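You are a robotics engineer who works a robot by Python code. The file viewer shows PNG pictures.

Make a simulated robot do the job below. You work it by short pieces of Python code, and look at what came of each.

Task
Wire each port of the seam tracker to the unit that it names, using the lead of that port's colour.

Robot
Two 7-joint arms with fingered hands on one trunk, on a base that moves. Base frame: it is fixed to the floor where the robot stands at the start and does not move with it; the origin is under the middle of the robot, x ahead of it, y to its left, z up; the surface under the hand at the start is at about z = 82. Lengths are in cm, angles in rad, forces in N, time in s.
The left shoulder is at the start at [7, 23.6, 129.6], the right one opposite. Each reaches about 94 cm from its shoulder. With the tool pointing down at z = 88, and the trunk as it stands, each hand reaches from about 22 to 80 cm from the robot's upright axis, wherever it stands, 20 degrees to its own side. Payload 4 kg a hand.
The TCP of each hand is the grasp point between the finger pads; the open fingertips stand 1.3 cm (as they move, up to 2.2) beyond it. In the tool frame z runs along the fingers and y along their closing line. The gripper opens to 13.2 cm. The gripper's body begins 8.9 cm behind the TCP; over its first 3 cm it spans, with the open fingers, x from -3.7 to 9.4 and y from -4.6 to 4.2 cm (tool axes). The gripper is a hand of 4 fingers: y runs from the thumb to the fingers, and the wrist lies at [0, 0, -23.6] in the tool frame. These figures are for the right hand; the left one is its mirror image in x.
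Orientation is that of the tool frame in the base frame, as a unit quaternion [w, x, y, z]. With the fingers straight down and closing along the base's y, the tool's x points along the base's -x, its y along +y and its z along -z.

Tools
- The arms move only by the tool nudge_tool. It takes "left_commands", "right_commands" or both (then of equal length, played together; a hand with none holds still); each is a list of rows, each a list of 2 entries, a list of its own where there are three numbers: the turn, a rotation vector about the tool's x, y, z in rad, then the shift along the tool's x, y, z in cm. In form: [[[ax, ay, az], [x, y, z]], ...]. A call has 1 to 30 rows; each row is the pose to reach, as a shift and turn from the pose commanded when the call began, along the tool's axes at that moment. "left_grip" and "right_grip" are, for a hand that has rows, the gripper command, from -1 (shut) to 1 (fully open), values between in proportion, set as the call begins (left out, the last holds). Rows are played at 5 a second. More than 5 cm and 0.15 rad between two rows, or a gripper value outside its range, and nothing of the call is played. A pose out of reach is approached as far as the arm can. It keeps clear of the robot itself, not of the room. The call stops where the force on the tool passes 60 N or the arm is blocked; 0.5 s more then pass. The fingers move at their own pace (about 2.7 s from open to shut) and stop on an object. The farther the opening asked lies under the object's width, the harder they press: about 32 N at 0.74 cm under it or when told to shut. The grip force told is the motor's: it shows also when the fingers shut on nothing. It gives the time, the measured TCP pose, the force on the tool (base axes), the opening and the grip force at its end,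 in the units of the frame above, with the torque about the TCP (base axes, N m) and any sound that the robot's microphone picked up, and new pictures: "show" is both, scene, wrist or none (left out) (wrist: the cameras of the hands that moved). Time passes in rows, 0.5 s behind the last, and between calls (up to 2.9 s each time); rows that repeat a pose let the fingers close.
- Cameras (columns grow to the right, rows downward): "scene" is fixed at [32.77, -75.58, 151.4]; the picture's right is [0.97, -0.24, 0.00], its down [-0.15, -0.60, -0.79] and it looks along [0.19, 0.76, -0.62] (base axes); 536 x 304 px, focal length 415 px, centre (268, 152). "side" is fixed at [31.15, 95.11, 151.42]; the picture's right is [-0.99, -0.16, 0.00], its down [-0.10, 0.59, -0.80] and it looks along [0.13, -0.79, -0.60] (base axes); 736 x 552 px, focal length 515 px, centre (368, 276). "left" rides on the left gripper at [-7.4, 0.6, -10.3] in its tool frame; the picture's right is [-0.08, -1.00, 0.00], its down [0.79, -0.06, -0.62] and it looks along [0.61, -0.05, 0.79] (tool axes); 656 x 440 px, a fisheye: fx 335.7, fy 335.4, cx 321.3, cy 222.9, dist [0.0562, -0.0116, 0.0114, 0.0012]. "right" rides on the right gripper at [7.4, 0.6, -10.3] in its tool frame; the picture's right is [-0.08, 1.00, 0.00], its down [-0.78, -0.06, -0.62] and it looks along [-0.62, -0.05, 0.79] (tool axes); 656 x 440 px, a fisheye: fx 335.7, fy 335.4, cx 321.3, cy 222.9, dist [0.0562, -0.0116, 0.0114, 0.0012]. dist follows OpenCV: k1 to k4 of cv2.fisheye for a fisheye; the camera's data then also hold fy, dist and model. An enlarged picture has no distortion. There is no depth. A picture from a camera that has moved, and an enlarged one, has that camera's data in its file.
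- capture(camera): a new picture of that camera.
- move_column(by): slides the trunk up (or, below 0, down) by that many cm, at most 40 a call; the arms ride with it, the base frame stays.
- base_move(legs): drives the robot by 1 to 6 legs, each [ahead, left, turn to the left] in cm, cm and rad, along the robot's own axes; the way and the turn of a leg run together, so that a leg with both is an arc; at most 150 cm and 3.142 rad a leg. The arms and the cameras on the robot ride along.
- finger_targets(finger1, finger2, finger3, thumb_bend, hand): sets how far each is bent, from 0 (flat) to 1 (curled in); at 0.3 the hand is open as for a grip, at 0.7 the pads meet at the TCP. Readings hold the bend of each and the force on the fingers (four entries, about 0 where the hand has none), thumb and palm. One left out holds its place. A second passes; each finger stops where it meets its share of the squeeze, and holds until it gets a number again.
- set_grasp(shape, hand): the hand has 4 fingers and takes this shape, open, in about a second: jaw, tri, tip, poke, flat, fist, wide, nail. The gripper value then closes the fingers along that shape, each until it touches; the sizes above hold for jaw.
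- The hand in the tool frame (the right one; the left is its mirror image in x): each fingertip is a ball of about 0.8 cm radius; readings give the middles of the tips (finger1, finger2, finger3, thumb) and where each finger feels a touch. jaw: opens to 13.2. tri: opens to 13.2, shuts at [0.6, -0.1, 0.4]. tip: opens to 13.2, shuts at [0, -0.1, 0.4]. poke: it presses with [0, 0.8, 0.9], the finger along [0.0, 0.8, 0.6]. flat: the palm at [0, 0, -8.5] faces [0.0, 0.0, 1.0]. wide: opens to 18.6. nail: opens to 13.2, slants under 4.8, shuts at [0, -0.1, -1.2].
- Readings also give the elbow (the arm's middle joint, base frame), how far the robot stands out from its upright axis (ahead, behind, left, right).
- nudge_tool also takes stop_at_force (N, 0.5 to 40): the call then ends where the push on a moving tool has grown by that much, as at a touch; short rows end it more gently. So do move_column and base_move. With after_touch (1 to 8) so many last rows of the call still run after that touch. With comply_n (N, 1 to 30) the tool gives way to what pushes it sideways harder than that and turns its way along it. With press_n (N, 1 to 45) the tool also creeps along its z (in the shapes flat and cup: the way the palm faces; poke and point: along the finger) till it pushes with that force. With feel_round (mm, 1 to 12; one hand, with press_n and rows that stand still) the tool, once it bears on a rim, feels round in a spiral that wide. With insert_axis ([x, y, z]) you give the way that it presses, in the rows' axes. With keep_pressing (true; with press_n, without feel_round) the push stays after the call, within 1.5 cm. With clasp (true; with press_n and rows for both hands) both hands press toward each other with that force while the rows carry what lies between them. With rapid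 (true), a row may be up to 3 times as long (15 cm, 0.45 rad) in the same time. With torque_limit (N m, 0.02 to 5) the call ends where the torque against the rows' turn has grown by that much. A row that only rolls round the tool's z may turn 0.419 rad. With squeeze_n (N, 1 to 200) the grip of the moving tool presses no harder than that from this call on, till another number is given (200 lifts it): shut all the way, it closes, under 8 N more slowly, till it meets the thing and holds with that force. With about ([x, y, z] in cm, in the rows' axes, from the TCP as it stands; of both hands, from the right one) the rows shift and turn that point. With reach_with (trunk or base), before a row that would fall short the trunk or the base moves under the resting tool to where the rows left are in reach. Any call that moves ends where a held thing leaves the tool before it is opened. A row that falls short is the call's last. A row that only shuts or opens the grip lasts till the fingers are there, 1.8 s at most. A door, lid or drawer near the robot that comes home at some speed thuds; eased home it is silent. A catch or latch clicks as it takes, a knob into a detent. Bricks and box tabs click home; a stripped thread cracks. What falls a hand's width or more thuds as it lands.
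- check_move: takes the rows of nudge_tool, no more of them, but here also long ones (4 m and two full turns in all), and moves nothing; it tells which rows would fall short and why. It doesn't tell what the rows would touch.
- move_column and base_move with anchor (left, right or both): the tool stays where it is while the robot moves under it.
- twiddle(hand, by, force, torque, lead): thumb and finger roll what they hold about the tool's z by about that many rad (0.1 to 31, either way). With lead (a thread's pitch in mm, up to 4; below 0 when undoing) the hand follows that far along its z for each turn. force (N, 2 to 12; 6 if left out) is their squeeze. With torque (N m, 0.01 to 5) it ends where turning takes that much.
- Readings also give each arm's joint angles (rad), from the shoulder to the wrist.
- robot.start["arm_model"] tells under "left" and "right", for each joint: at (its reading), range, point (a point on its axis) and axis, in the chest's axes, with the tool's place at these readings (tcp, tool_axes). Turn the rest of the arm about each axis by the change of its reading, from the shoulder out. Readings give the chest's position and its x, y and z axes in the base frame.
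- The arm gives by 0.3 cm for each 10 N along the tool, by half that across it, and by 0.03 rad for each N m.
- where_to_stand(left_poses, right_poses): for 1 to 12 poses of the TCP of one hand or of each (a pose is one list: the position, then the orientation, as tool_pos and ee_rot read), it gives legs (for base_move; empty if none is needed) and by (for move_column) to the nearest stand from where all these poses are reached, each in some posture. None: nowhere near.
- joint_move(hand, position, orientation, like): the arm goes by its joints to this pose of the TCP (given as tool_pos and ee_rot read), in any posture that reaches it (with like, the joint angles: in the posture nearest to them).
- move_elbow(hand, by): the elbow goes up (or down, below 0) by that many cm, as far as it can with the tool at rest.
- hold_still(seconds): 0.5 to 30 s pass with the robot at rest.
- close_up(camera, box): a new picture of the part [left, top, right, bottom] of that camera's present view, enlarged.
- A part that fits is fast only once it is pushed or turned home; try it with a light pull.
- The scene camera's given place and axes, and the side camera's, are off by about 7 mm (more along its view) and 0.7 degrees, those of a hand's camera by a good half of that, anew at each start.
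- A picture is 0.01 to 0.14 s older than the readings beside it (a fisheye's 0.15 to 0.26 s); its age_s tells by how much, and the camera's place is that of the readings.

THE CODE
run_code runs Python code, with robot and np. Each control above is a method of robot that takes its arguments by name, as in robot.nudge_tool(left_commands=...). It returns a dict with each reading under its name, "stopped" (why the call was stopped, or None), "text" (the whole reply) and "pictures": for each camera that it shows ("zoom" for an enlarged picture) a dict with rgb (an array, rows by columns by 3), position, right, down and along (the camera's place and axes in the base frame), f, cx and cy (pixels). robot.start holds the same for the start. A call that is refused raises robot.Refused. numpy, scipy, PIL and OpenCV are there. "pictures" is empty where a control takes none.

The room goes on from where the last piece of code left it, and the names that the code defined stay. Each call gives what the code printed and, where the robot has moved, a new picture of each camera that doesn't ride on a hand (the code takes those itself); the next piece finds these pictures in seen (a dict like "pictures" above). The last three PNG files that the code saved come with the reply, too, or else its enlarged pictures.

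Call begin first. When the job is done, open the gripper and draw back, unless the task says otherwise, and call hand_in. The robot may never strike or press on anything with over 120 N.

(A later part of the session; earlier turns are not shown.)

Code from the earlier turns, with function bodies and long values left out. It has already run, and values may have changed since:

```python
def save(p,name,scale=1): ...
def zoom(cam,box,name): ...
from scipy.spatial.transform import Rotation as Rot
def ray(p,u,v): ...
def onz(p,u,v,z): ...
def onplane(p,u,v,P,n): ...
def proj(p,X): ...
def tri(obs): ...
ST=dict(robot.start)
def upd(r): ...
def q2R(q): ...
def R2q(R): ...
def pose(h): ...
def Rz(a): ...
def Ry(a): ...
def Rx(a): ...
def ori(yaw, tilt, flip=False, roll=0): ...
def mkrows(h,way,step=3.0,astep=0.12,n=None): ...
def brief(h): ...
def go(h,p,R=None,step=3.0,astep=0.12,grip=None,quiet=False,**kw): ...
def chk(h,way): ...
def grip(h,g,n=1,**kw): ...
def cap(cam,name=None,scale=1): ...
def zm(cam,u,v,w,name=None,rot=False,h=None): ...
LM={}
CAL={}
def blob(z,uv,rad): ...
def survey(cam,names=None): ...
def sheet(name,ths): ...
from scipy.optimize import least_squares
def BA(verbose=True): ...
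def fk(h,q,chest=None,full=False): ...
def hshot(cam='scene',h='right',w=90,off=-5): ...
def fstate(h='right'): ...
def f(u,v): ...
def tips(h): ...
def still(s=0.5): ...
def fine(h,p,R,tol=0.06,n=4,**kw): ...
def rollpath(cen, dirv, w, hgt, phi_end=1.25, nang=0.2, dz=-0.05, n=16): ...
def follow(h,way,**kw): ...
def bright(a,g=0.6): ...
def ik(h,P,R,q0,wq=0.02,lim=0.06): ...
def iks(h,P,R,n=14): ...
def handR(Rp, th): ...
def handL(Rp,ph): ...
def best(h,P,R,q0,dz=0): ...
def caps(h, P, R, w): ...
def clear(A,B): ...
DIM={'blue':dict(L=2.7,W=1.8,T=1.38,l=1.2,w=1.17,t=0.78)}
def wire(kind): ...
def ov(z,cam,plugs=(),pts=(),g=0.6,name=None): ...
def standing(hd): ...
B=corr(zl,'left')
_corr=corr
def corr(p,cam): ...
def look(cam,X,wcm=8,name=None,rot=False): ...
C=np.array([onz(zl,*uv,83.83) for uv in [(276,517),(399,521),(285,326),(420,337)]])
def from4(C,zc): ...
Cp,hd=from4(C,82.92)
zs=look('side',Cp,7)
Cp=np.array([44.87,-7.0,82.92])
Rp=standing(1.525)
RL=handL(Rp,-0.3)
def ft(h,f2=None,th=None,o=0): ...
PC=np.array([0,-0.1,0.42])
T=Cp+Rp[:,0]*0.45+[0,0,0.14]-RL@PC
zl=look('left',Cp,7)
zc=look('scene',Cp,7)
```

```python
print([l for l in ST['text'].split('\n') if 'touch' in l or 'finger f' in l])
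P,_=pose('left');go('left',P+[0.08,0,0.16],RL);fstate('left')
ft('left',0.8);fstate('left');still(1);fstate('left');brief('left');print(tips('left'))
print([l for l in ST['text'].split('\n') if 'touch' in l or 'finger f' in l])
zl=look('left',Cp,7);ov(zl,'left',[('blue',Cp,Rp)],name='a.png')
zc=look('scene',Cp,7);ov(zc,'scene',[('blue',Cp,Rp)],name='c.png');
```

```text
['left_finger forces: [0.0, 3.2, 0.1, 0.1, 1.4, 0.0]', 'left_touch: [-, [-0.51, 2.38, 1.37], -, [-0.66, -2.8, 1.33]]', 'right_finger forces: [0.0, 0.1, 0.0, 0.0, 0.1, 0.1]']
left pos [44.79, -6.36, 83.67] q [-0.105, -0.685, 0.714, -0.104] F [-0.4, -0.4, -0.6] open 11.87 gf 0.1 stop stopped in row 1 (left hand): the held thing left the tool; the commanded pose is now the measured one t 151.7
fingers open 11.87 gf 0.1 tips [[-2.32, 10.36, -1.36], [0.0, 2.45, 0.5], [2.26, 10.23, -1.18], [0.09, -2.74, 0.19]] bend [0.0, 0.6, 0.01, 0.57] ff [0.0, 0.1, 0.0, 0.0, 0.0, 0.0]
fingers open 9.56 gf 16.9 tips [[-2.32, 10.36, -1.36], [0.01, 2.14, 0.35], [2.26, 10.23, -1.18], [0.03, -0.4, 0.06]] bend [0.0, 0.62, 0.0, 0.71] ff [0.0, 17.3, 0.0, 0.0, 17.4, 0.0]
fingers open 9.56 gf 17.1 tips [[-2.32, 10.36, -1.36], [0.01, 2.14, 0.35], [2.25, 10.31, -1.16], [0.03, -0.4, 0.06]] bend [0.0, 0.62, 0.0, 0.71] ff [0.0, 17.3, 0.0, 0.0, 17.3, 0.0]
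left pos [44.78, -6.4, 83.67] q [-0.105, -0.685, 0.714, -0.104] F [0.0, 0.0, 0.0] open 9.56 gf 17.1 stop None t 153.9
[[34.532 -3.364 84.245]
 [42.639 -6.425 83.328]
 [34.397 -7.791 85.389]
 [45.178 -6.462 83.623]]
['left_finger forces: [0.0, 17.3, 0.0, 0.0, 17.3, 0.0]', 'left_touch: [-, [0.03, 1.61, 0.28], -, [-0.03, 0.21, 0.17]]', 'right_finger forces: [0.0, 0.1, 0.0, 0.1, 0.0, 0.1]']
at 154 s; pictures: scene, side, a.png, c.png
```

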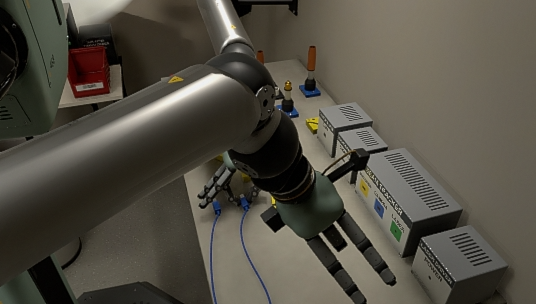

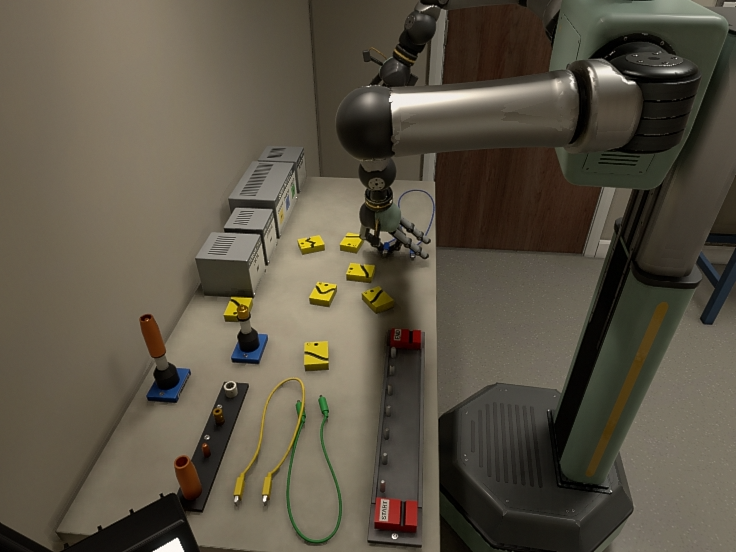

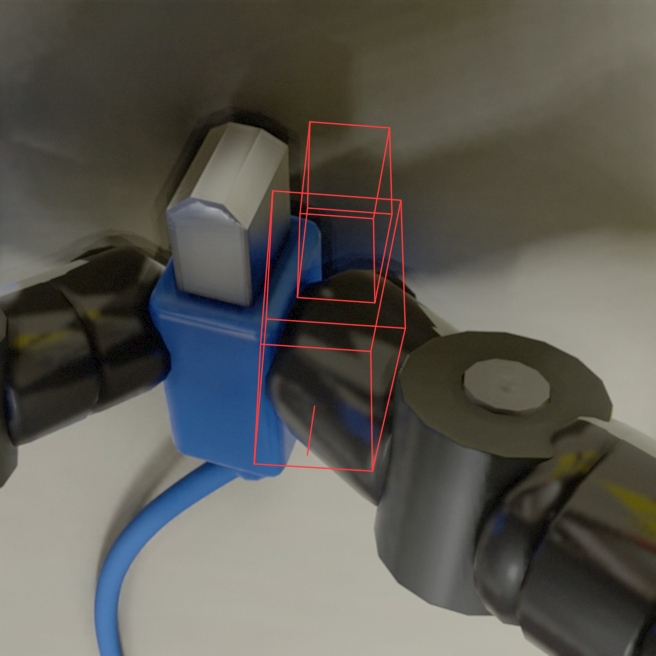

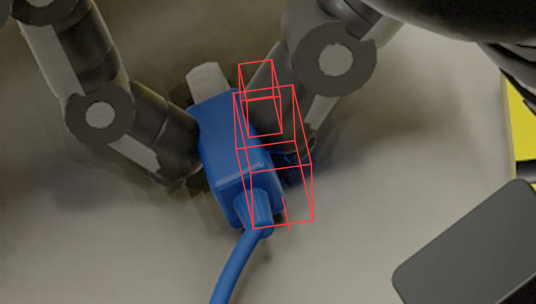

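```python
ft('left',0.59);still(1);fstate('left');brief('left')
zl=look('left',Cp+[-0.7,0,0],7);ov(zl,'left',[('blue',Cp+[-0.7,0,0],Rp)],name='a.png');
```

```text
fingers open 11.96 gf 0.1 tips [[-2.32, 10.36, -1.36], [0.02, 2.61, 0.51], [2.25, 10.31, -1.16], [-0.05, -2.8, 0.27]] bend [0.0, 0.59, 0.0, 0.59] ff [0.0, 0.0, 0.0, 0.1, 0.0, 0.0]
left pos [44.78, -6.4, 83.67] q [-0.105, -0.685, 0.714, -0.104] F [0.2, 0.7, 0.2] open 11.96 gf 0.1 stop None t 156.1
at 156 s; pictures: scene, side, a.png
```

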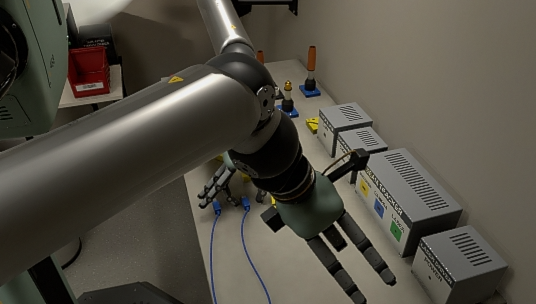

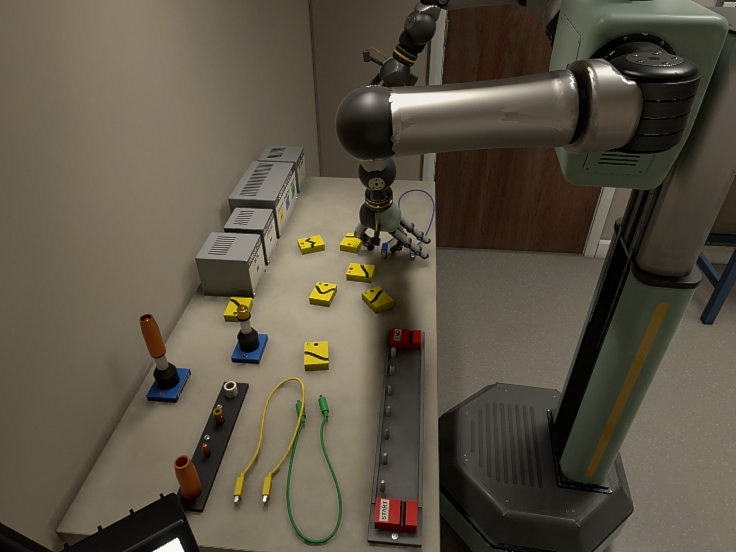

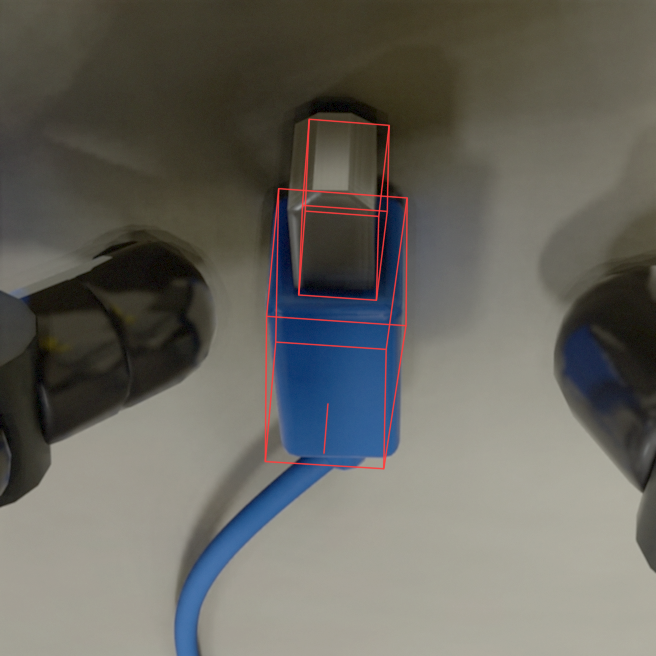

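```python
C=np.array([onz(zl,*uv,83.81) for uv in [(280,455),(401,459),(270,309),(405,319)]]);print(C)
Cp,hd=from4(C,82.92);print(Cp,hd);Rp=standing(hd);RL=handL(Rp,-0.25)
T=Cp+Rp[:,0]*0.42+[0,0,0.25]-RL@PC
go('left',T+[0,0,0.3],RL,step=0.3);fine('left',T,RL,tol=0.1,n=2);print(T,tips('left'))
def touch(): print([l for l in ST['text'].split('\n') if 'touch' in l or 'sound' in l.lower() or 'heard' in l.lower()])
ft('left',0.65);fstate('left');touch()
ft('left',0.8);still();fstate('left');touch();brief('left')
zl=look('left',Cp,7);ov(zl,'left',[('blue',Cp,Rp)],name='a.png')
zc=look('scene',Cp,7);ov(zc,'scene',[('blue',Cp,Rp)],name='c.png');
```

```text
[[43.602 -8.137 83.81 ]
 [44.996 -8.13  83.81 ]
 [43.583 -5.554 83.81 ]
 [44.909 -5.628 83.81 ]]
[44.273 -6.862 82.92 ] 1.5915047470924135
left pos [44.16, -6.26, 83.95] q [0.086, 0.709, -0.694, 0.089] F [0.5, -0.4, 0.5] open 11.96 gf 0.0 stop None t 157.2
left pos [44.28, -6.37, 83.54] q [0.088, 0.708, -0.695, 0.089] F [0.2, 0.7, 0.1] open 11.95 gf 0.0 stop None t 158.2
[44.162 -6.341 83.577] [[33.875 -3.976 84.291]
 [41.673 -6.564 83.053]
 [34.008 -8.451 85.232]
 [47.08  -6.337 83.264]]
fingers open 10.99 gf 0.5 tips [[-2.32, 10.36, -1.36], [0.04, 1.58, 0.52], [2.25, 10.31, -1.16], [0.03, -1.75, 0.33]] bend [0.0, 0.65, 0.0, 0.65] ff [0.1, 0.1, 0.0, 0.1, 0.3, 0.0]
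[]
fingers open 8.41 gf 22.5 tips [[-2.32, 10.36, -1.36], [0.02, 2.77, 0.74], [2.25, 10.31, -1.16], [0.08, 0.79, -0.83]] bend [0.0, 0.57, 0.0, 0.8] ff [0.0, 24.7, 0.0, 0.1, 21.2, 0.0]
['left_touch: [-, [-0.09, 2.54, 0.56], -, [-0.15, 1.06, -0.09]]']
left pos [44.21, -6.36, 83.69] q [0.088, 0.708, -0.695, 0.088] F [0.8, 0.4, 3.6] open 8.41 gf 22.5 stop None t 160.8
at 161 s; pictures: scene, side, a.png, c.png
```

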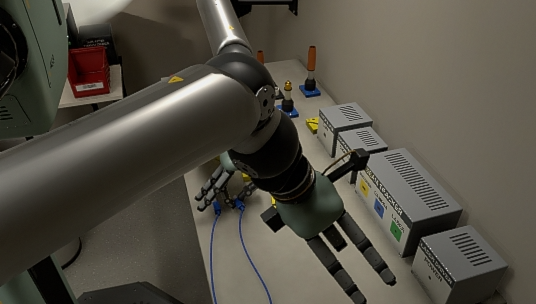

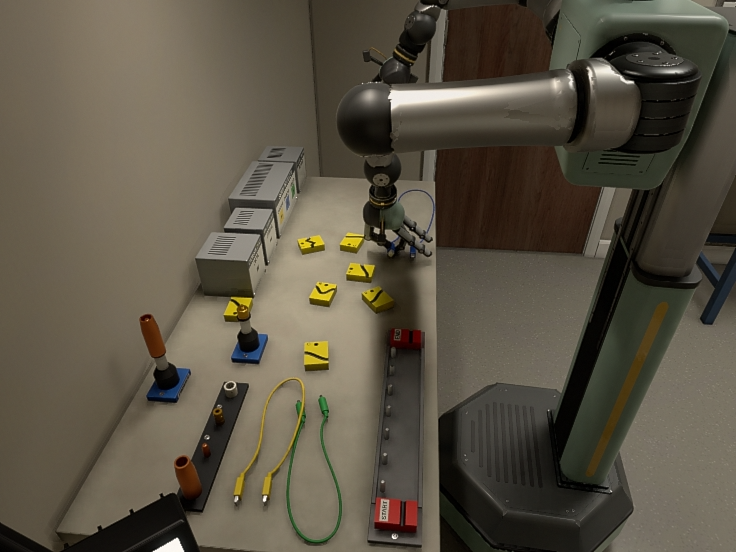

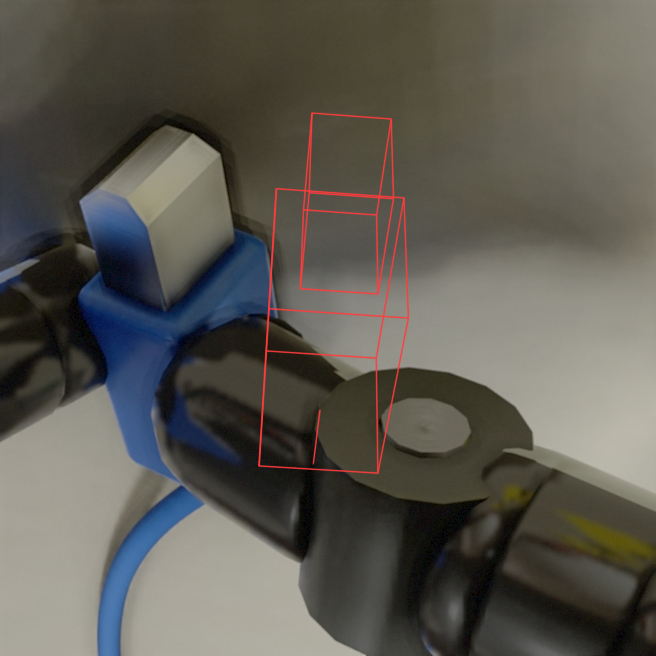

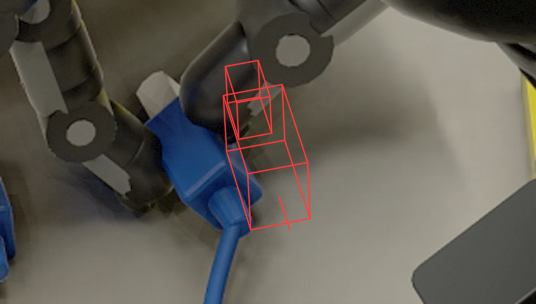

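```python
ft('left',0.72,0.67);still();fstate('left');touch();brief('left')
zl=look('left',Cp,7);ov(zl,'left',[('blue',Cp,Rp)],name='a.png')
zc=look('scene',Cp,7);ov(zc,'scene',[('blue',Cp,Rp)],name='c.png');
```

```text
fingers open 10.12 gf 11.5 tips [[-2.32, 10.36, -1.36], [0.03, 1.7, 0.89], [2.25, 10.31, -1.16], [0.0, -0.86, 0.12]] bend [0.0, 0.64, 0.0, 0.68] ff [0.1, 15.2, 0.0, 0.0, 7.6, 0.0]
['left_touch: [-, [-0.14, 1.41, 1.24], -, [0.0, -0.16, 0.38]]']
left pos [44.33, -6.45, 83.81] q [0.089, 0.708, -0.695, 0.089] F [-0.5, 0.4, 8.2] open 10.12 gf 11.5 stop None t 163.2
at 163 s; pictures: scene, side, a.png, c.png
```

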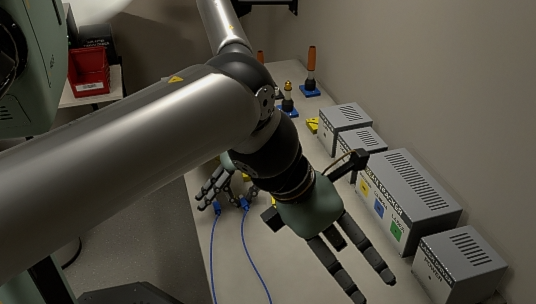

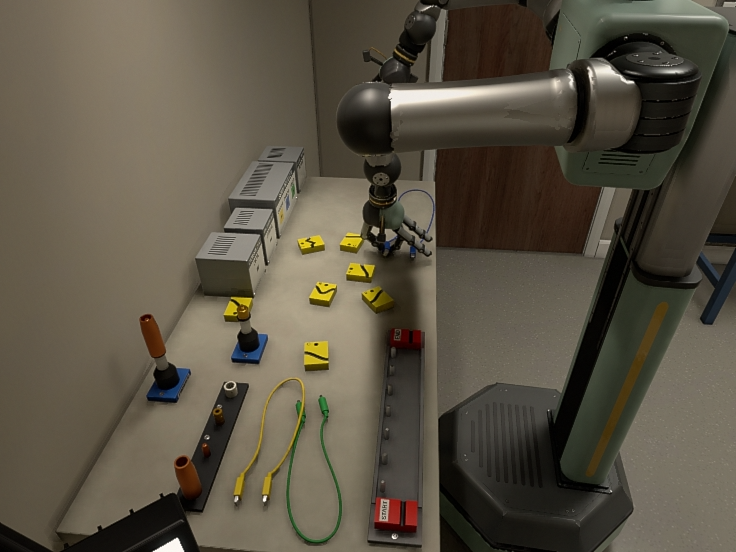

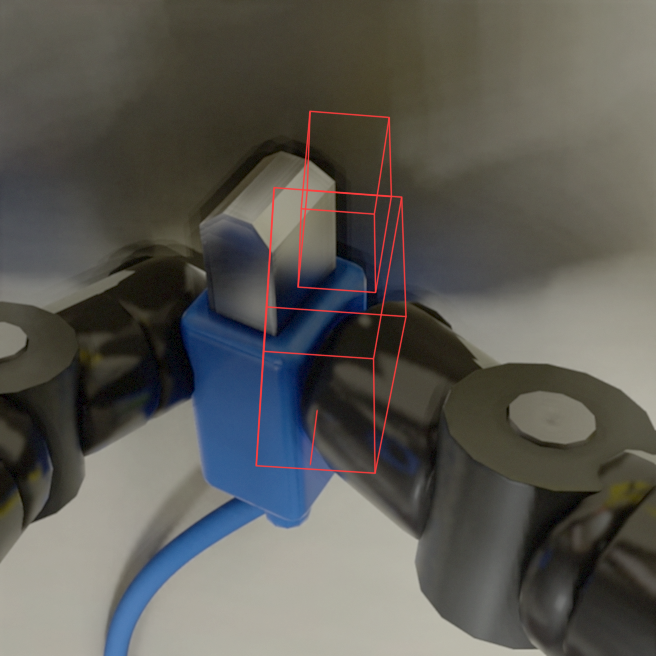

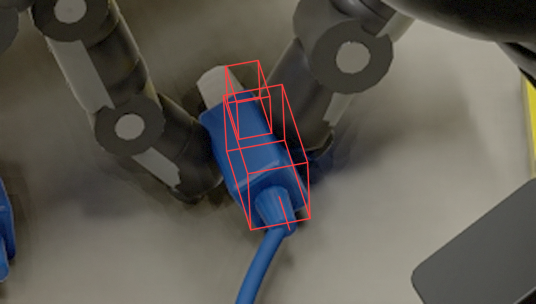

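```python
P,_=pose('left');go('left',P+[0,0,0.25],None)
ft('left',0.59);still();fstate('left')
P,_=pose('left');go('left',P+[0,0,4],None,step=1)
grip('left',-0.55,2);fstate('left')
for sq in (8,16):
    grip('left',-1,8,squeeze_n=sq);still(1);fstate('left');grip('left',-0.55,3)
fstate('left');still()
zl=look('left',Cp,7);ov(zl,'left',[('blue',Cp,Rp)],name='a.png');
```

```text
left pos [44.31, -6.44, 83.86] q [0.089, 0.708, -0.695, 0.088] F [0.2, 0.5, 4.1] open 10.2 gf 8.8 stop None t 163.6
fingers open 11.65 gf 0.1 tips [[-2.32, 10.36, -1.36], [0.0, 1.79, 0.73], [2.25, 10.31, -1.16], [0.02, -2.41, 0.28]] bend [0.0, 0.63, 0.0, 0.6] ff [0.1, 0.0, 0.1, 0.0, 0.1, 0.0]
left pos [44.28, -6.36, 87.86] q [0.087, 0.709, -0.695, 0.089] F [0.4, -0.7, 0.7] open 11.96 gf 0.1 stop None t 166.7
tip open 2.99 gf 0.0 tips [[-2.32, 10.05, -0.96], [-0.01, 2.23, 0.5], [2.35, 9.88, -0.91], [-0.02, -2.42, 0.3]] bend [0.02, 0.61, 0.04, 0.61] ff [0.1, 0.0, 0.0, 0.0, 0.0, 0.0]
tip open 0.0 gf 8.1 tips [[-2.31, 7.71, 0.36], [-0.01, 0.53, 0.49], [2.31, 8.95, -0.08], [0.01, -0.75, 0.24]] bend [0.27, 0.71, 0.15, 0.7] ff [0.0, 0.0, 0.1, 0.0, 0.0, 0.0]
tip open 0.0 gf 15.6 tips [[-2.28, 7.84, 0.3], [0.06, 0.46, 0.55], [2.29, 7.81, 0.32], [0.03, -0.73, 0.3]] bend [0.26, 0.71, 0.26, 0.7] ff [0.1, 0.0, 0.0, 0.0, 0.1, 0.0]
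tip open 2.79 gf 0.0 tips [[-2.32, 10.26, -1.29], [-0.04, 2.26, 0.47], [2.3, 10.21, -1.17], [0.01, -2.46, 0.42]] bend [0.01, 0.61, 0.02, 0.62] ff [0.1, 0.1, 0.0, 0.0, 0.0, 0.1]
at 179 s; pictures: scene, side, a.png
```

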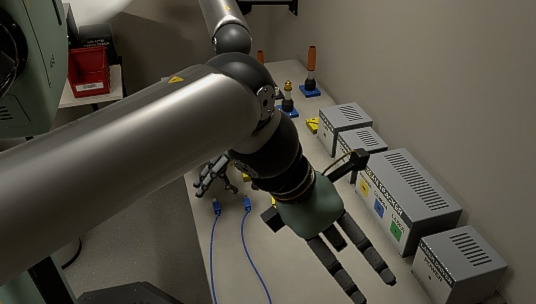

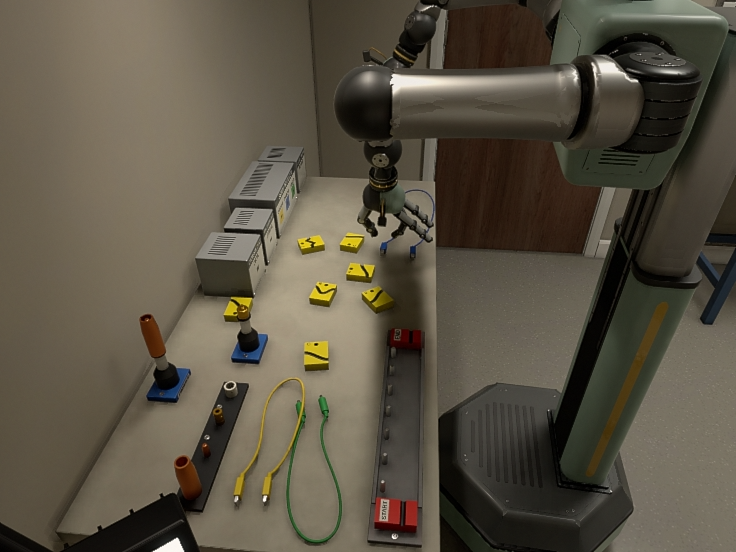

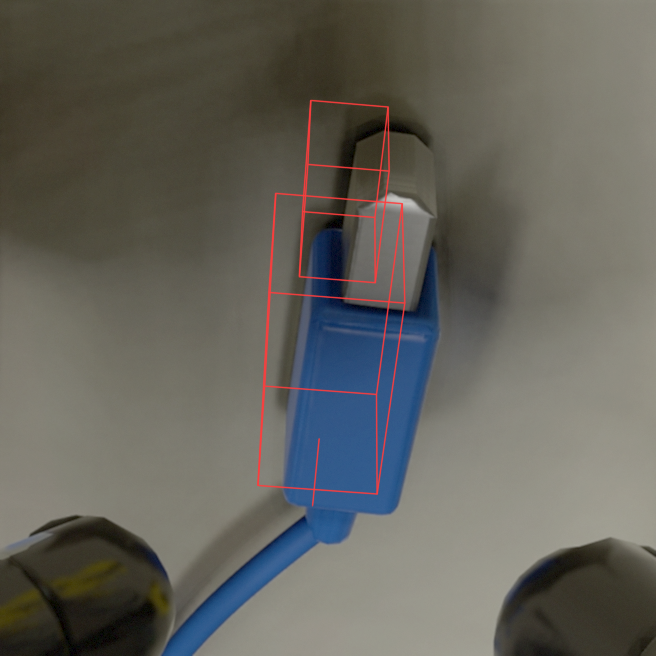

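```python
C=np.array([onz(zl,*uv,83.81) for uv in [(286,504),(398,517),(316,320),(438,333)]]);print(C)
Cp,hd=from4(C,82.92);print(Cp,hd);Rp=standing(hd);RL=handL(Rp,-0.22)
T=Cp+Rp[:,0]*0.42+[0,0,0.25]-RL@PC
go('left',T+[0,0,1.8],RL,step=1);go('left',T+[0,0,0.1],RL,step=0.3);fine('left',T,RL,tol=0.1,n=2);print(T,tips('left'))
grip('left',-1,2,squeeze_n=20);fstate('left');touch();brief('left')
P,_=pose('left');go('left',P+[0,0,4],None,step=0.8);still(1);fstate('left');touch()
Cq=Cp+pose('left')[0]-P
zl=look('left',Cq,7);ov(zl,'left',[('blue',Cq,Rp)],name='a.png')
zc=look('scene',Cq,7);ov(zc,'scene',[('blue',Cq,Rp)],name='c.png');
```

```text
[[43.96  -8.444 83.81 ]
 [45.287 -8.498 83.81 ]
 [44.065 -5.85  83.81 ]
 [45.334 -5.868 83.81 ]]
[44.662 -7.165 82.92 ] 1.5417087614852187
left pos [44.58, -6.65, 85.36] q [-0.08, -0.692, 0.713, -0.078] F [0.2, 0.0, 0.9] open 2.79 gf 0.0 stop None t 180.5
left pos [44.54, -6.7, 83.6] q [-0.077, -0.693, 0.713, -0.075] F [1.4, 0.9, 0.3] open 2.79 gf 0.1 stop None t 182.0
left pos [44.54, -6.7, 83.6] q [-0.077, -0.693, 0.713, -0.075] F [1.4, 0.9, 0.3] open 2.79 gf 0.1 stop None t 182.0
[44.577 -6.651 83.58 ] [[34.356 -3.867 84.362]
 [42.279 -6.697 83.132]
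 [34.277 -8.406 85.232]
 [46.996 -6.869 83.192]]
tip open 1.1 gf 20.4 tips [[-2.34, 9.45, -0.6], [-0.03, 1.28, 0.57], [2.36, 9.46, -0.54], [-0.05, -1.15, 0.33]] bend [0.08, 0.67, 0.09, 0.67] ff [0.0, 18.4, 0.1, 0.0, 18.4, 0.0]
['left_touch: [-, [0.03, 0.81, 0.36], -, [-0.07, -0.64, 0.32]]']
left pos [44.56, -6.68, 83.62] q [-0.077, -0.693, 0.713, -0.075] F [0.2, -0.5, 0.2] open 1.1 gf 20.4 stop None t 183.5
left pos [44.61, -6.59, 87.51] q [-0.077, -0.693, 0.713, -0.075] F [0.7, -0.4, -0.5] open 1.1 gf 19.9 stop None t 184.9
tip open 1.1 gf 20.5 tips [[-2.27, 7.69, 0.41], [-0.03, 1.28, 0.57], [2.31, 7.81, 0.42], [-0.05, -1.15, 0.33]] bend [0.26, 0.67, 0.26, 0.67] ff [0.1, 18.4, 0.1, 0.1, 18.4, 0.0]
['left_touch: [-, [0.04, 0.81, 0.33], -, [0.02, -0.56, 0.37]]']
at 186 s; pictures: scene, side, a.png, c.png
```

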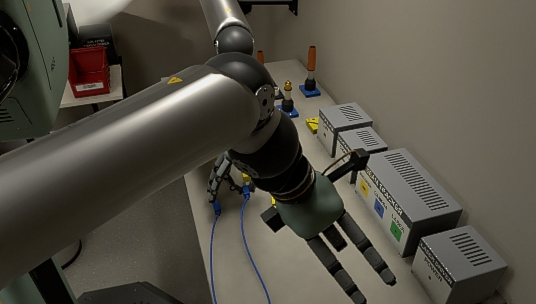

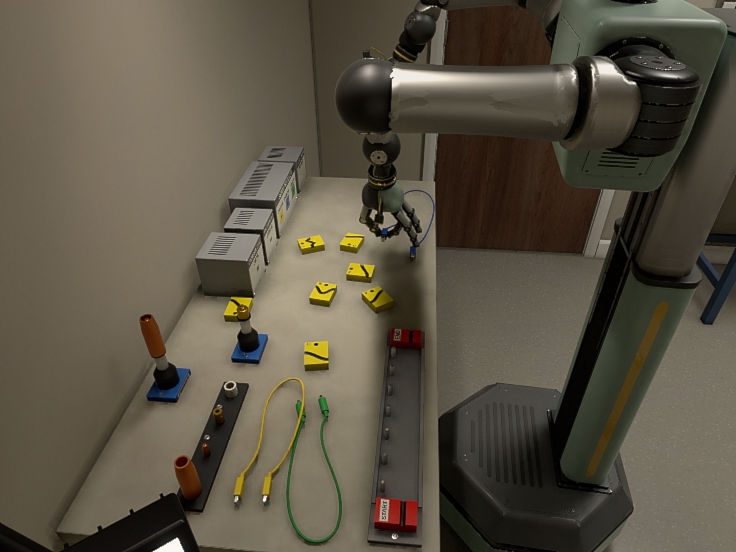

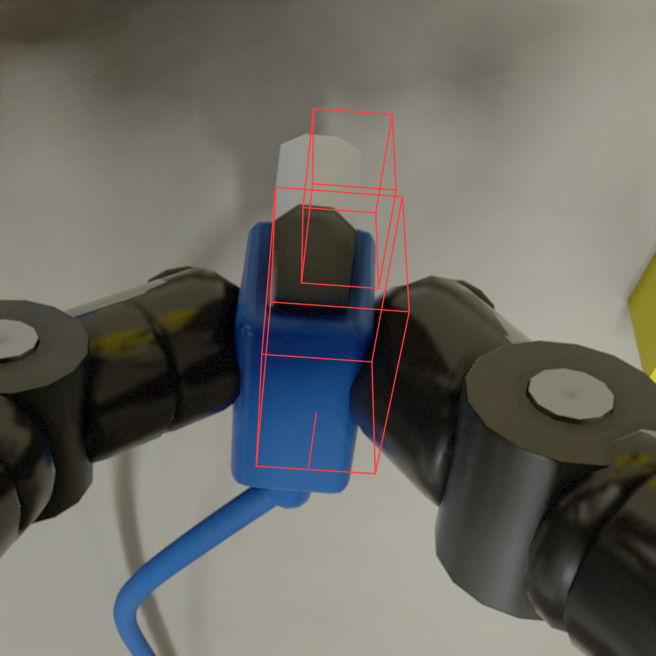

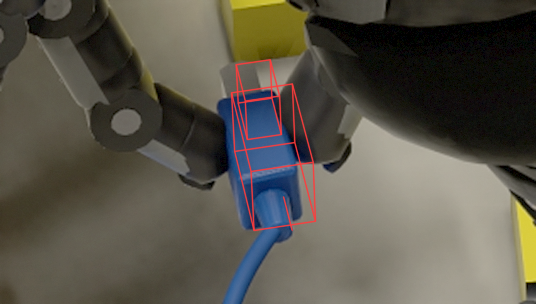

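```python
ft('left');fstate('left');still(2);fstate('left');touch()
zl=look('left',Cq,7);ov(zl,'left',[('blue',Cq,Rp)],name='a.png')
zc=look('scene',Cq,7);ov(zc,'scene',[('blue',Cq,Rp)],name='c.png');
```

```text
fingers open 10.29 gf 17.7 tips [[-2.29, 10.19, -1.2], [-0.03, 1.28, 0.57], [2.34, 10.35, -1.16], [-0.05, -1.15, 0.33]] bend [0.01, 0.67, 0.0, 0.67] ff [0.0, 18.3, 0.0, 0.1, 18.4, 0.0]
fingers open 10.38 gf 18.9 tips [[-2.23, 10.36, -1.33], [-0.03, 1.28, 0.57], [2.3, 10.42, -1.32], [-0.05, -1.15, 0.33]] bend [0.0, 0.67, 0.0, 0.67] ff [0.1, 18.4, 0.0, 0.1, 18.4, 0.0]
['left_touch: [-, [0.06, 0.91, 0.34], -, [0.09, -0.62, 0.27]]']
at 189 s; pictures: scene, side, a.png, c.png
```

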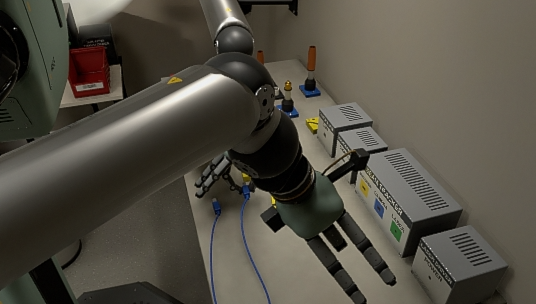

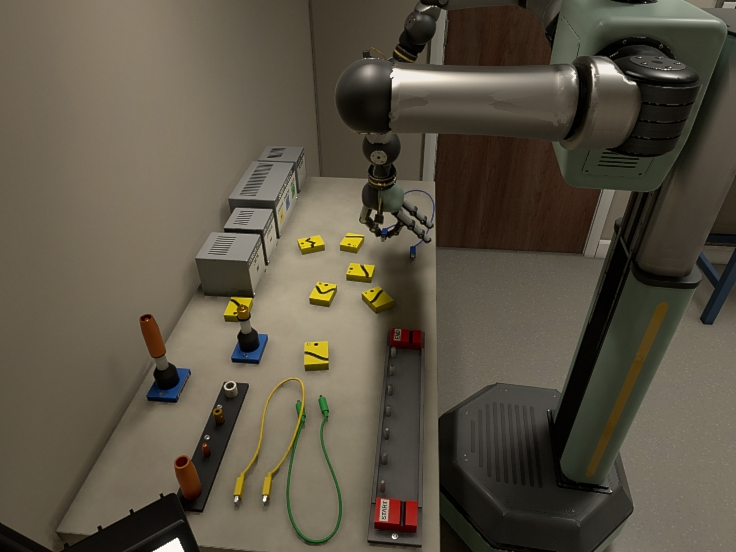

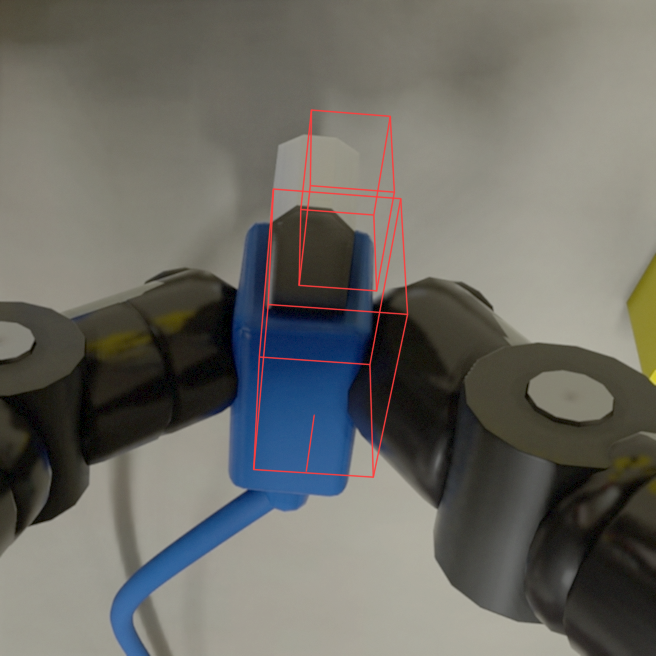

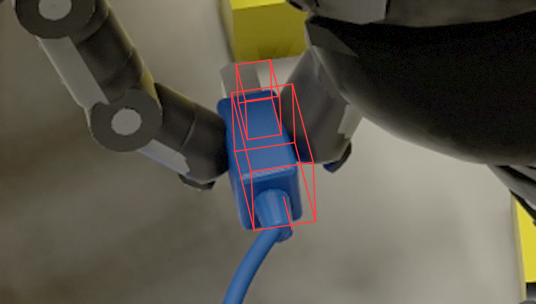

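```python
def inhand(h,C,Rp):
    P,R=pose(h); return R.T@(C-P),R.T@Rp
def plug(h):
    P,R=pose(h); c,r=HELD[h]; return P+R@c,R@r
def toolfor(h,C,Rp):
    c,r=HELD[h]; R=Rp@r.T; return C-R@c,R
HELD={}
P,R=pose('left'); tt=tips('left'); mid=(tt[1]+tt[3])/2
Rq=Rp@Rx(0.07)
HELD['left']=inhand('left',mid-Rq[:,0]*0.45-Rq[:,1]*0.2,Rq)
CH=np.array([53,-8,98.]);RHO=Rz(0.4)@Rx(np.pi/4)
P,_=pose('left');go('left',P+[2,-1,6],None,step=1.5)
T,R=toolfor('left',CH,RHO);print(chk('left',[(T,R)]).split('\n')[0])
go('left',T,R,step=1.5,astep=0.08);still();fstate('left');print(ST['left_joint angles'])
TH_R=0.7
def takepose(C,Rp,th=None,back=0.38):
    R=handR(Rp,th or TH_R); return C-Rp[:,0]*back-R@np.array([0,0,0.45]),R
C,Rp=plug('left');T,R=takepose(C,Rp)
print(chk('right',[(T-R[:,2]*7,R),(T,R)]))
grip('right',-0.45,2,squeeze_n=200);fstate()
go('right',T-R[:,2]*12,R,step=2);go('right',T-R[:,2]*5,R,step=1.5);still();print(ST['right_joint angles'])
C,Rp=plug('left')
zr=look('right',C,7);ov(zr,'right',[('blue',C,Rp)],name='a.png')
zl=look('left',C,7);ov(zl,'left',[('blue',C,Rp)],name='b.png');cap('right','c.png');
```

```text
left pos [46.62, -7.56, 93.69] q [-0.077, -0.693, 0.713, -0.075] F [-0.3, -0.2, 0.1] open 10.38 gf 18.4 stop None t 190.5
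every row is in reach
left pos [53.22, -7.26, 98.4] q [-0.014, -0.138, 0.895, -0.424] F [-0.4, 0.9, -0.5] open 10.38 gf 18.0 stop None t 194.9
fingers open 10.38 gf 19.0 tips [[-2.23, 10.36, -1.33], [-0.03, 1.28, 0.57], [2.3, 10.42, -1.32], [-0.05, -1.15, 0.33]] bend [0.0, 0.67, 0.0, 0.67] ff [0.0, 18.4, 0.1, 0.0, 18.3, 0.1]
[1.66, 0.564, -2.028, 1.824, -0.291, 0.147, -1.545]
every row is in reach
right fingertips at the last pose, as now bent (base frame): [[57.0, -16.3, 92.8], [52.9, -8.2, 97.9], [53.0, -15.7, 90.7], [52.5, -7.7, 98.8]]
tip open 3.54 gf 0.0 tips [[2.3, 10.24, -1.2], [0.0, 2.61, 0.46], [-2.32, 10.23, -1.17], [-0.01, -2.83, 0.42]] bend [0.02, 0.59, 0.02, 0.59] ff [0.0, 0.0, 0.1, 0.1, 0.1, 0.0]
right pos [47.88, -17.56, 104.79] q [-0.418, 0.876, 0.046, 0.237] F [0.8, 0.0, 0.6] open 3.55 gf 0.1 stop None t 199.6
right pos [50.96, -12.19, 100.81] q [-0.413, 0.877, 0.046, 0.241] F [-0.6, 0.7, 1.2] open 3.55 gf 0.2 stop None t 202.0
[1.758, 1.218, -2.171, 2.19, -0.208, 0.045, -2.407]
at 203 s; pictures: scene, side, a.png, b.png, c.png
```

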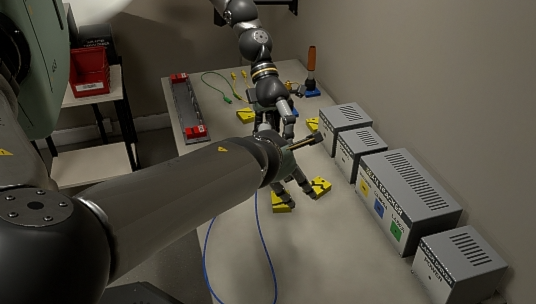

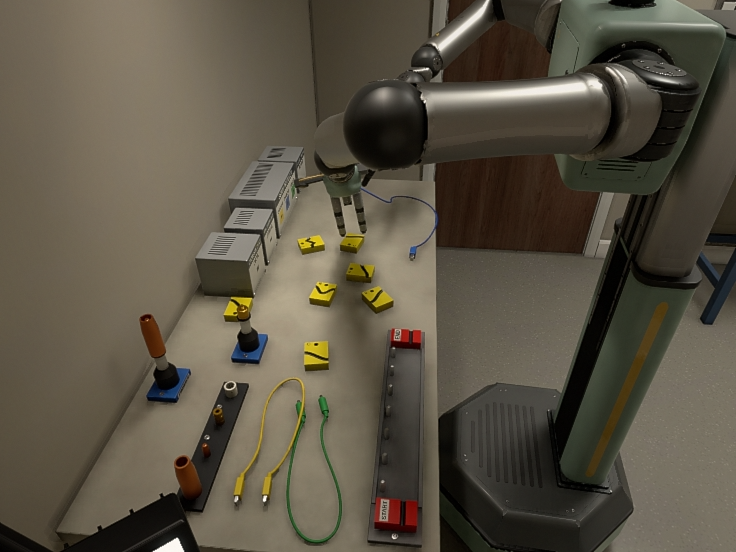

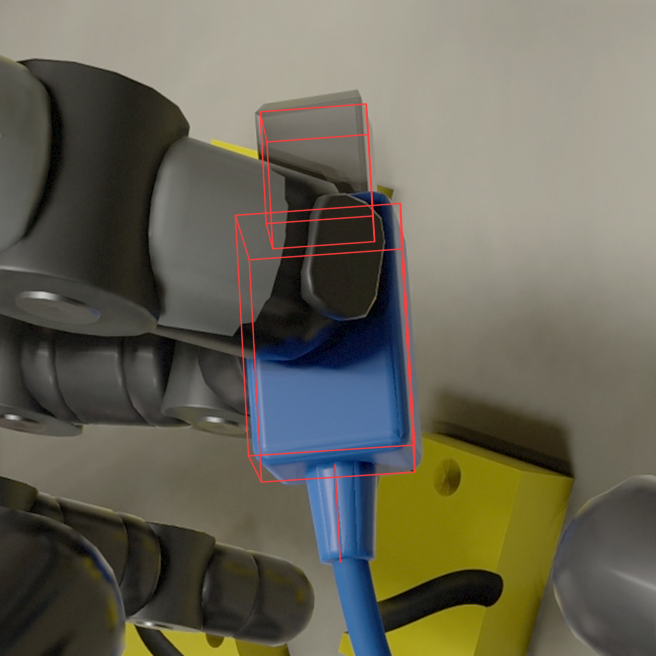

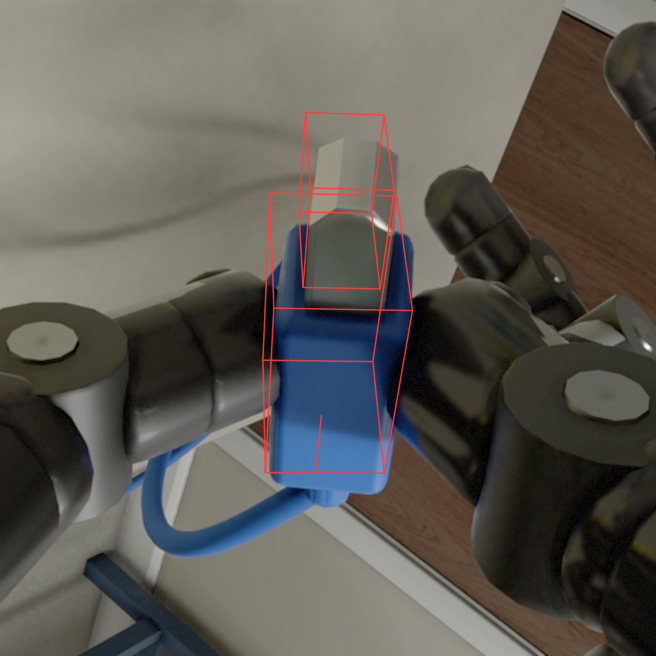

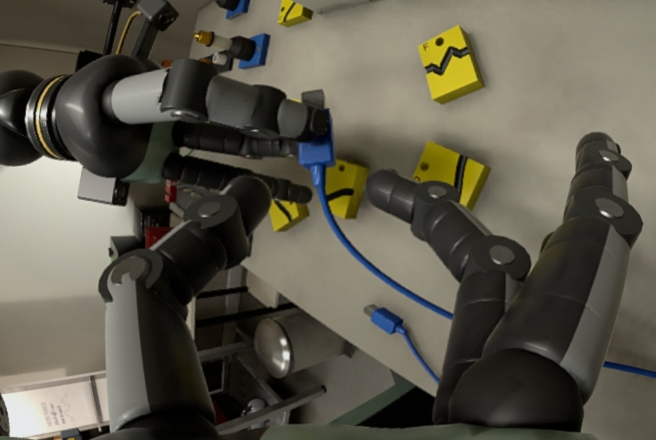

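```python
def mp(kind,code):
    d=DIM[kind]; w,sy,sz=code
    if w=='r': return np.array([-d['L']/2,sy*d['W']/2,sz*d['T']/2])
    if w=='f': return np.array([d['L']/2,sy*d['W']/2,sz*d['T']/2])
    if w=='b': return np.array([d['L']/2,sy*d['w']/2,sz*d['t']/2])
    if w=='t': return np.array([d['L']/2+d['l'],sy*d['w']/2,sz*d['t']/2])
    if w=='e': return np.array([-d['L']/2-d.get('boot',1.1),0,0])
def fit(kind,C,Rp,obs,ps=0.5,pa=0.2,rel=0.08):
    # obs: list of (picture,[(code,u,v),...]); pictures after the first may be offset a little
    n=len(obs)
    def res(x):
        R=Rp@Rot.from_rotvec(x[3:6]).as_matrix(); out=[]
        for i,(z,pts) in enumerate(obs):
            o=x[3+3*i:6+3*i] if i else 0
            for code,u,v in pts:
                X=C+x[:3]+o+R@mp(kind,code); k=((X-z['position'])@z['along'])/z['f']
                out+=list((proj(z,X)-[u,v])*k/0.04)
        return np.r_[out,x[:3]/ps,x[3:6]/pa,x[6:]/rel]
    s=least_squares(res,np.zeros(3+3*n),loss='soft_l1'); x=s.x
    print('shift(a,s,u)',Rp.T@x[:3],'turn',x[3:6],'off',x[6:],'rms',round(float(np.sqrt((s.fun[:-3-3*n]**2).mean())*0.04),3))
    return C+x[:3],Rp@Rot.from_rotvec(x[3:6]).as_matrix()
C,Rp=fit('blue',C,Rp,[(zr,[(('r',1,1),248,455),(('r',-1,1),415,446),(('f',-1,1),394,190),(('t',1,1),256,104),(('t',-1,1),361,90),(('e',0,0),349,560),(('r',1,-1),266,484),(('r',-1,-1),422,471)]),
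 (zl,[(('r',1,-1),272,491),(('r',1,1),388,495),(('f',1,-1),279,324),(('f',1,1),411,329),(('t',1,0),348,208),(('t',-1,0),358,137),(('f',-1,-1),289,223),(('f',-1,1),414,231)])])
ov(zr,'right',[('blue',C,Rp)],name='a.png');ov(zl,'left',[('blue',C,Rp)],name='b.png')
HELD['left']=inhand('left',C,Rp);print(HELD['left'])
T,R=takepose(C,Rp)
print(clear(caps('left',*pose('left'),0.9),caps('right',T,R,3.0)),clear(caps('left',*pose('left'),2.6),caps('right',T,R,1.4)))
```

```text
shift(a,s,u) [-0.043 -0.031  0.28 ] turn [-0.09   0.015  0.005] off [-0.242  0.094 -0.018] rms 0.048
(array([ 0.388, -0.198,  0.8  ]), array([[-0.976,  0.219, -0.009],
       [ 0.014,  0.02 , -1.   ],
       [-0.219, -0.976, -0.023]]))
[(0.18, 't1', 't0'), (0.3, 't1', 't1'), (0.34, 't0', 't0')] [(0.38, 't1', 't1'), (0.55, 't0', 't0'), (0.61, 't0', 't1')]
at 203 s; pictures: a.png, b.png
```

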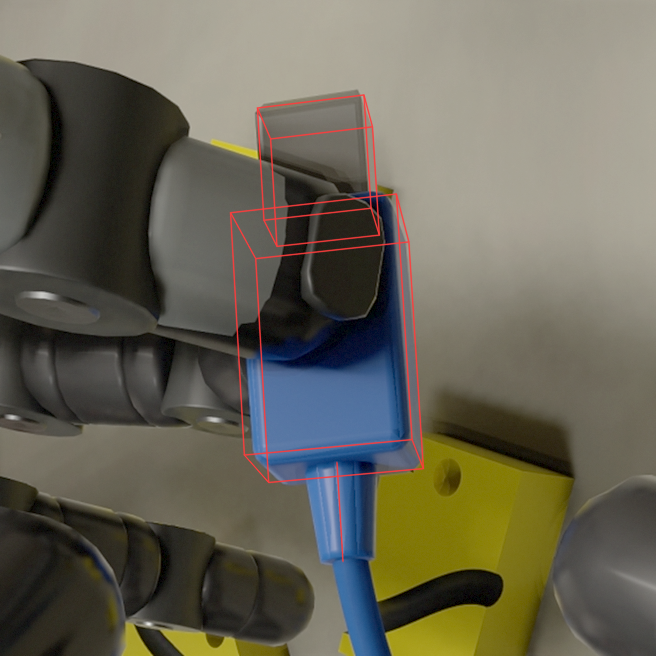

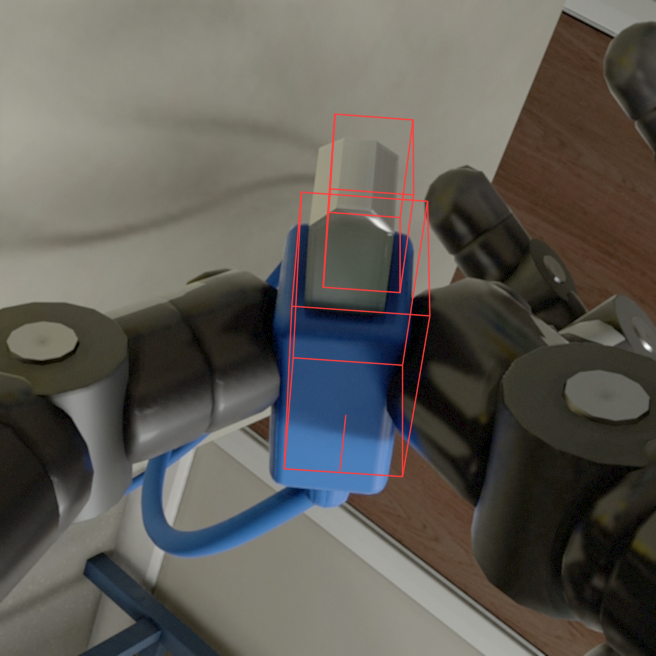

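```python
C=C-Rp[:,2]*0.12;HELD['left']=inhand('left',C,Rp)
grip('right',-0.54,2);fstate()
T,R=takepose(C,Rp,back=0.42)
go('right',T-R[:,2]*2.2,R,step=0.5,stop_at_force=4);fine('right',T-R[:,2]*2.0,R,tol=0.12,n=2)
go('right',T,R,step=0.25,stop_at_force=4);fine('right',T,R,tol=0.1,n=2,stop_at_force=4);still();touch()
C,Rp=plug('left');print([(Rp.T@(t-C)).round(2) for t in tips('right')[[1,3]]])
zr=look('right',C,7);ov(zr,'right',[('blue',C,Rp)],tips('right')[[1,3]],name='a.png')
zl=look('left',C,7);ov(zl,'left',[('blue',C,Rp)],tips('right')[[1,3]],name='b.png');
```

```text
tip open 3.03 gf 0.1 tips [[2.22, 10.05, -0.97], [0.01, 2.35, 0.49], [-2.4, 10.04, -1.03], [0.0, -2.48, 0.29]] bend [0.02, 0.61, 0.02, 0.61] ff [0.1, 0.0, 0.0, 0.0, 0.0, 0.1]
right pos [51.65, -9.94, 99.64] q [-0.379, 0.89, 0.066, 0.243] F [-0.5, 0.3, -0.7] open 3.08 gf 0.1 stop None t 205.8
right pos [51.72, -9.87, 99.32] q [-0.379, 0.89, 0.066, 0.243] F [0.1, -0.1, 0.4] open 3.08 gf 0.1 stop None t 206.8
right pos [52.51, -8.68, 98.39] q [-0.377, 0.891, 0.068, 0.243] F [-0.3, 0.1, 0.5] open 3.08 gf 0.1 stop None t 208.8
right pos [52.42, -8.52, 98.18] q [-0.376, 0.892, 0.068, 0.243] F [0.0, -0.8, 0.5] open 3.08 gf 0.0 stop None t 209.9
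['left_touch: [-, [0.01, 0.85, 0.39], -, [0.0, -0.57, 0.35]]']
[array([-0.46, -2.29, -0.07]), array([-0.49,  2.55,  0.04])]
at 210 s; pictures: scene, side, a.png, b.png
```

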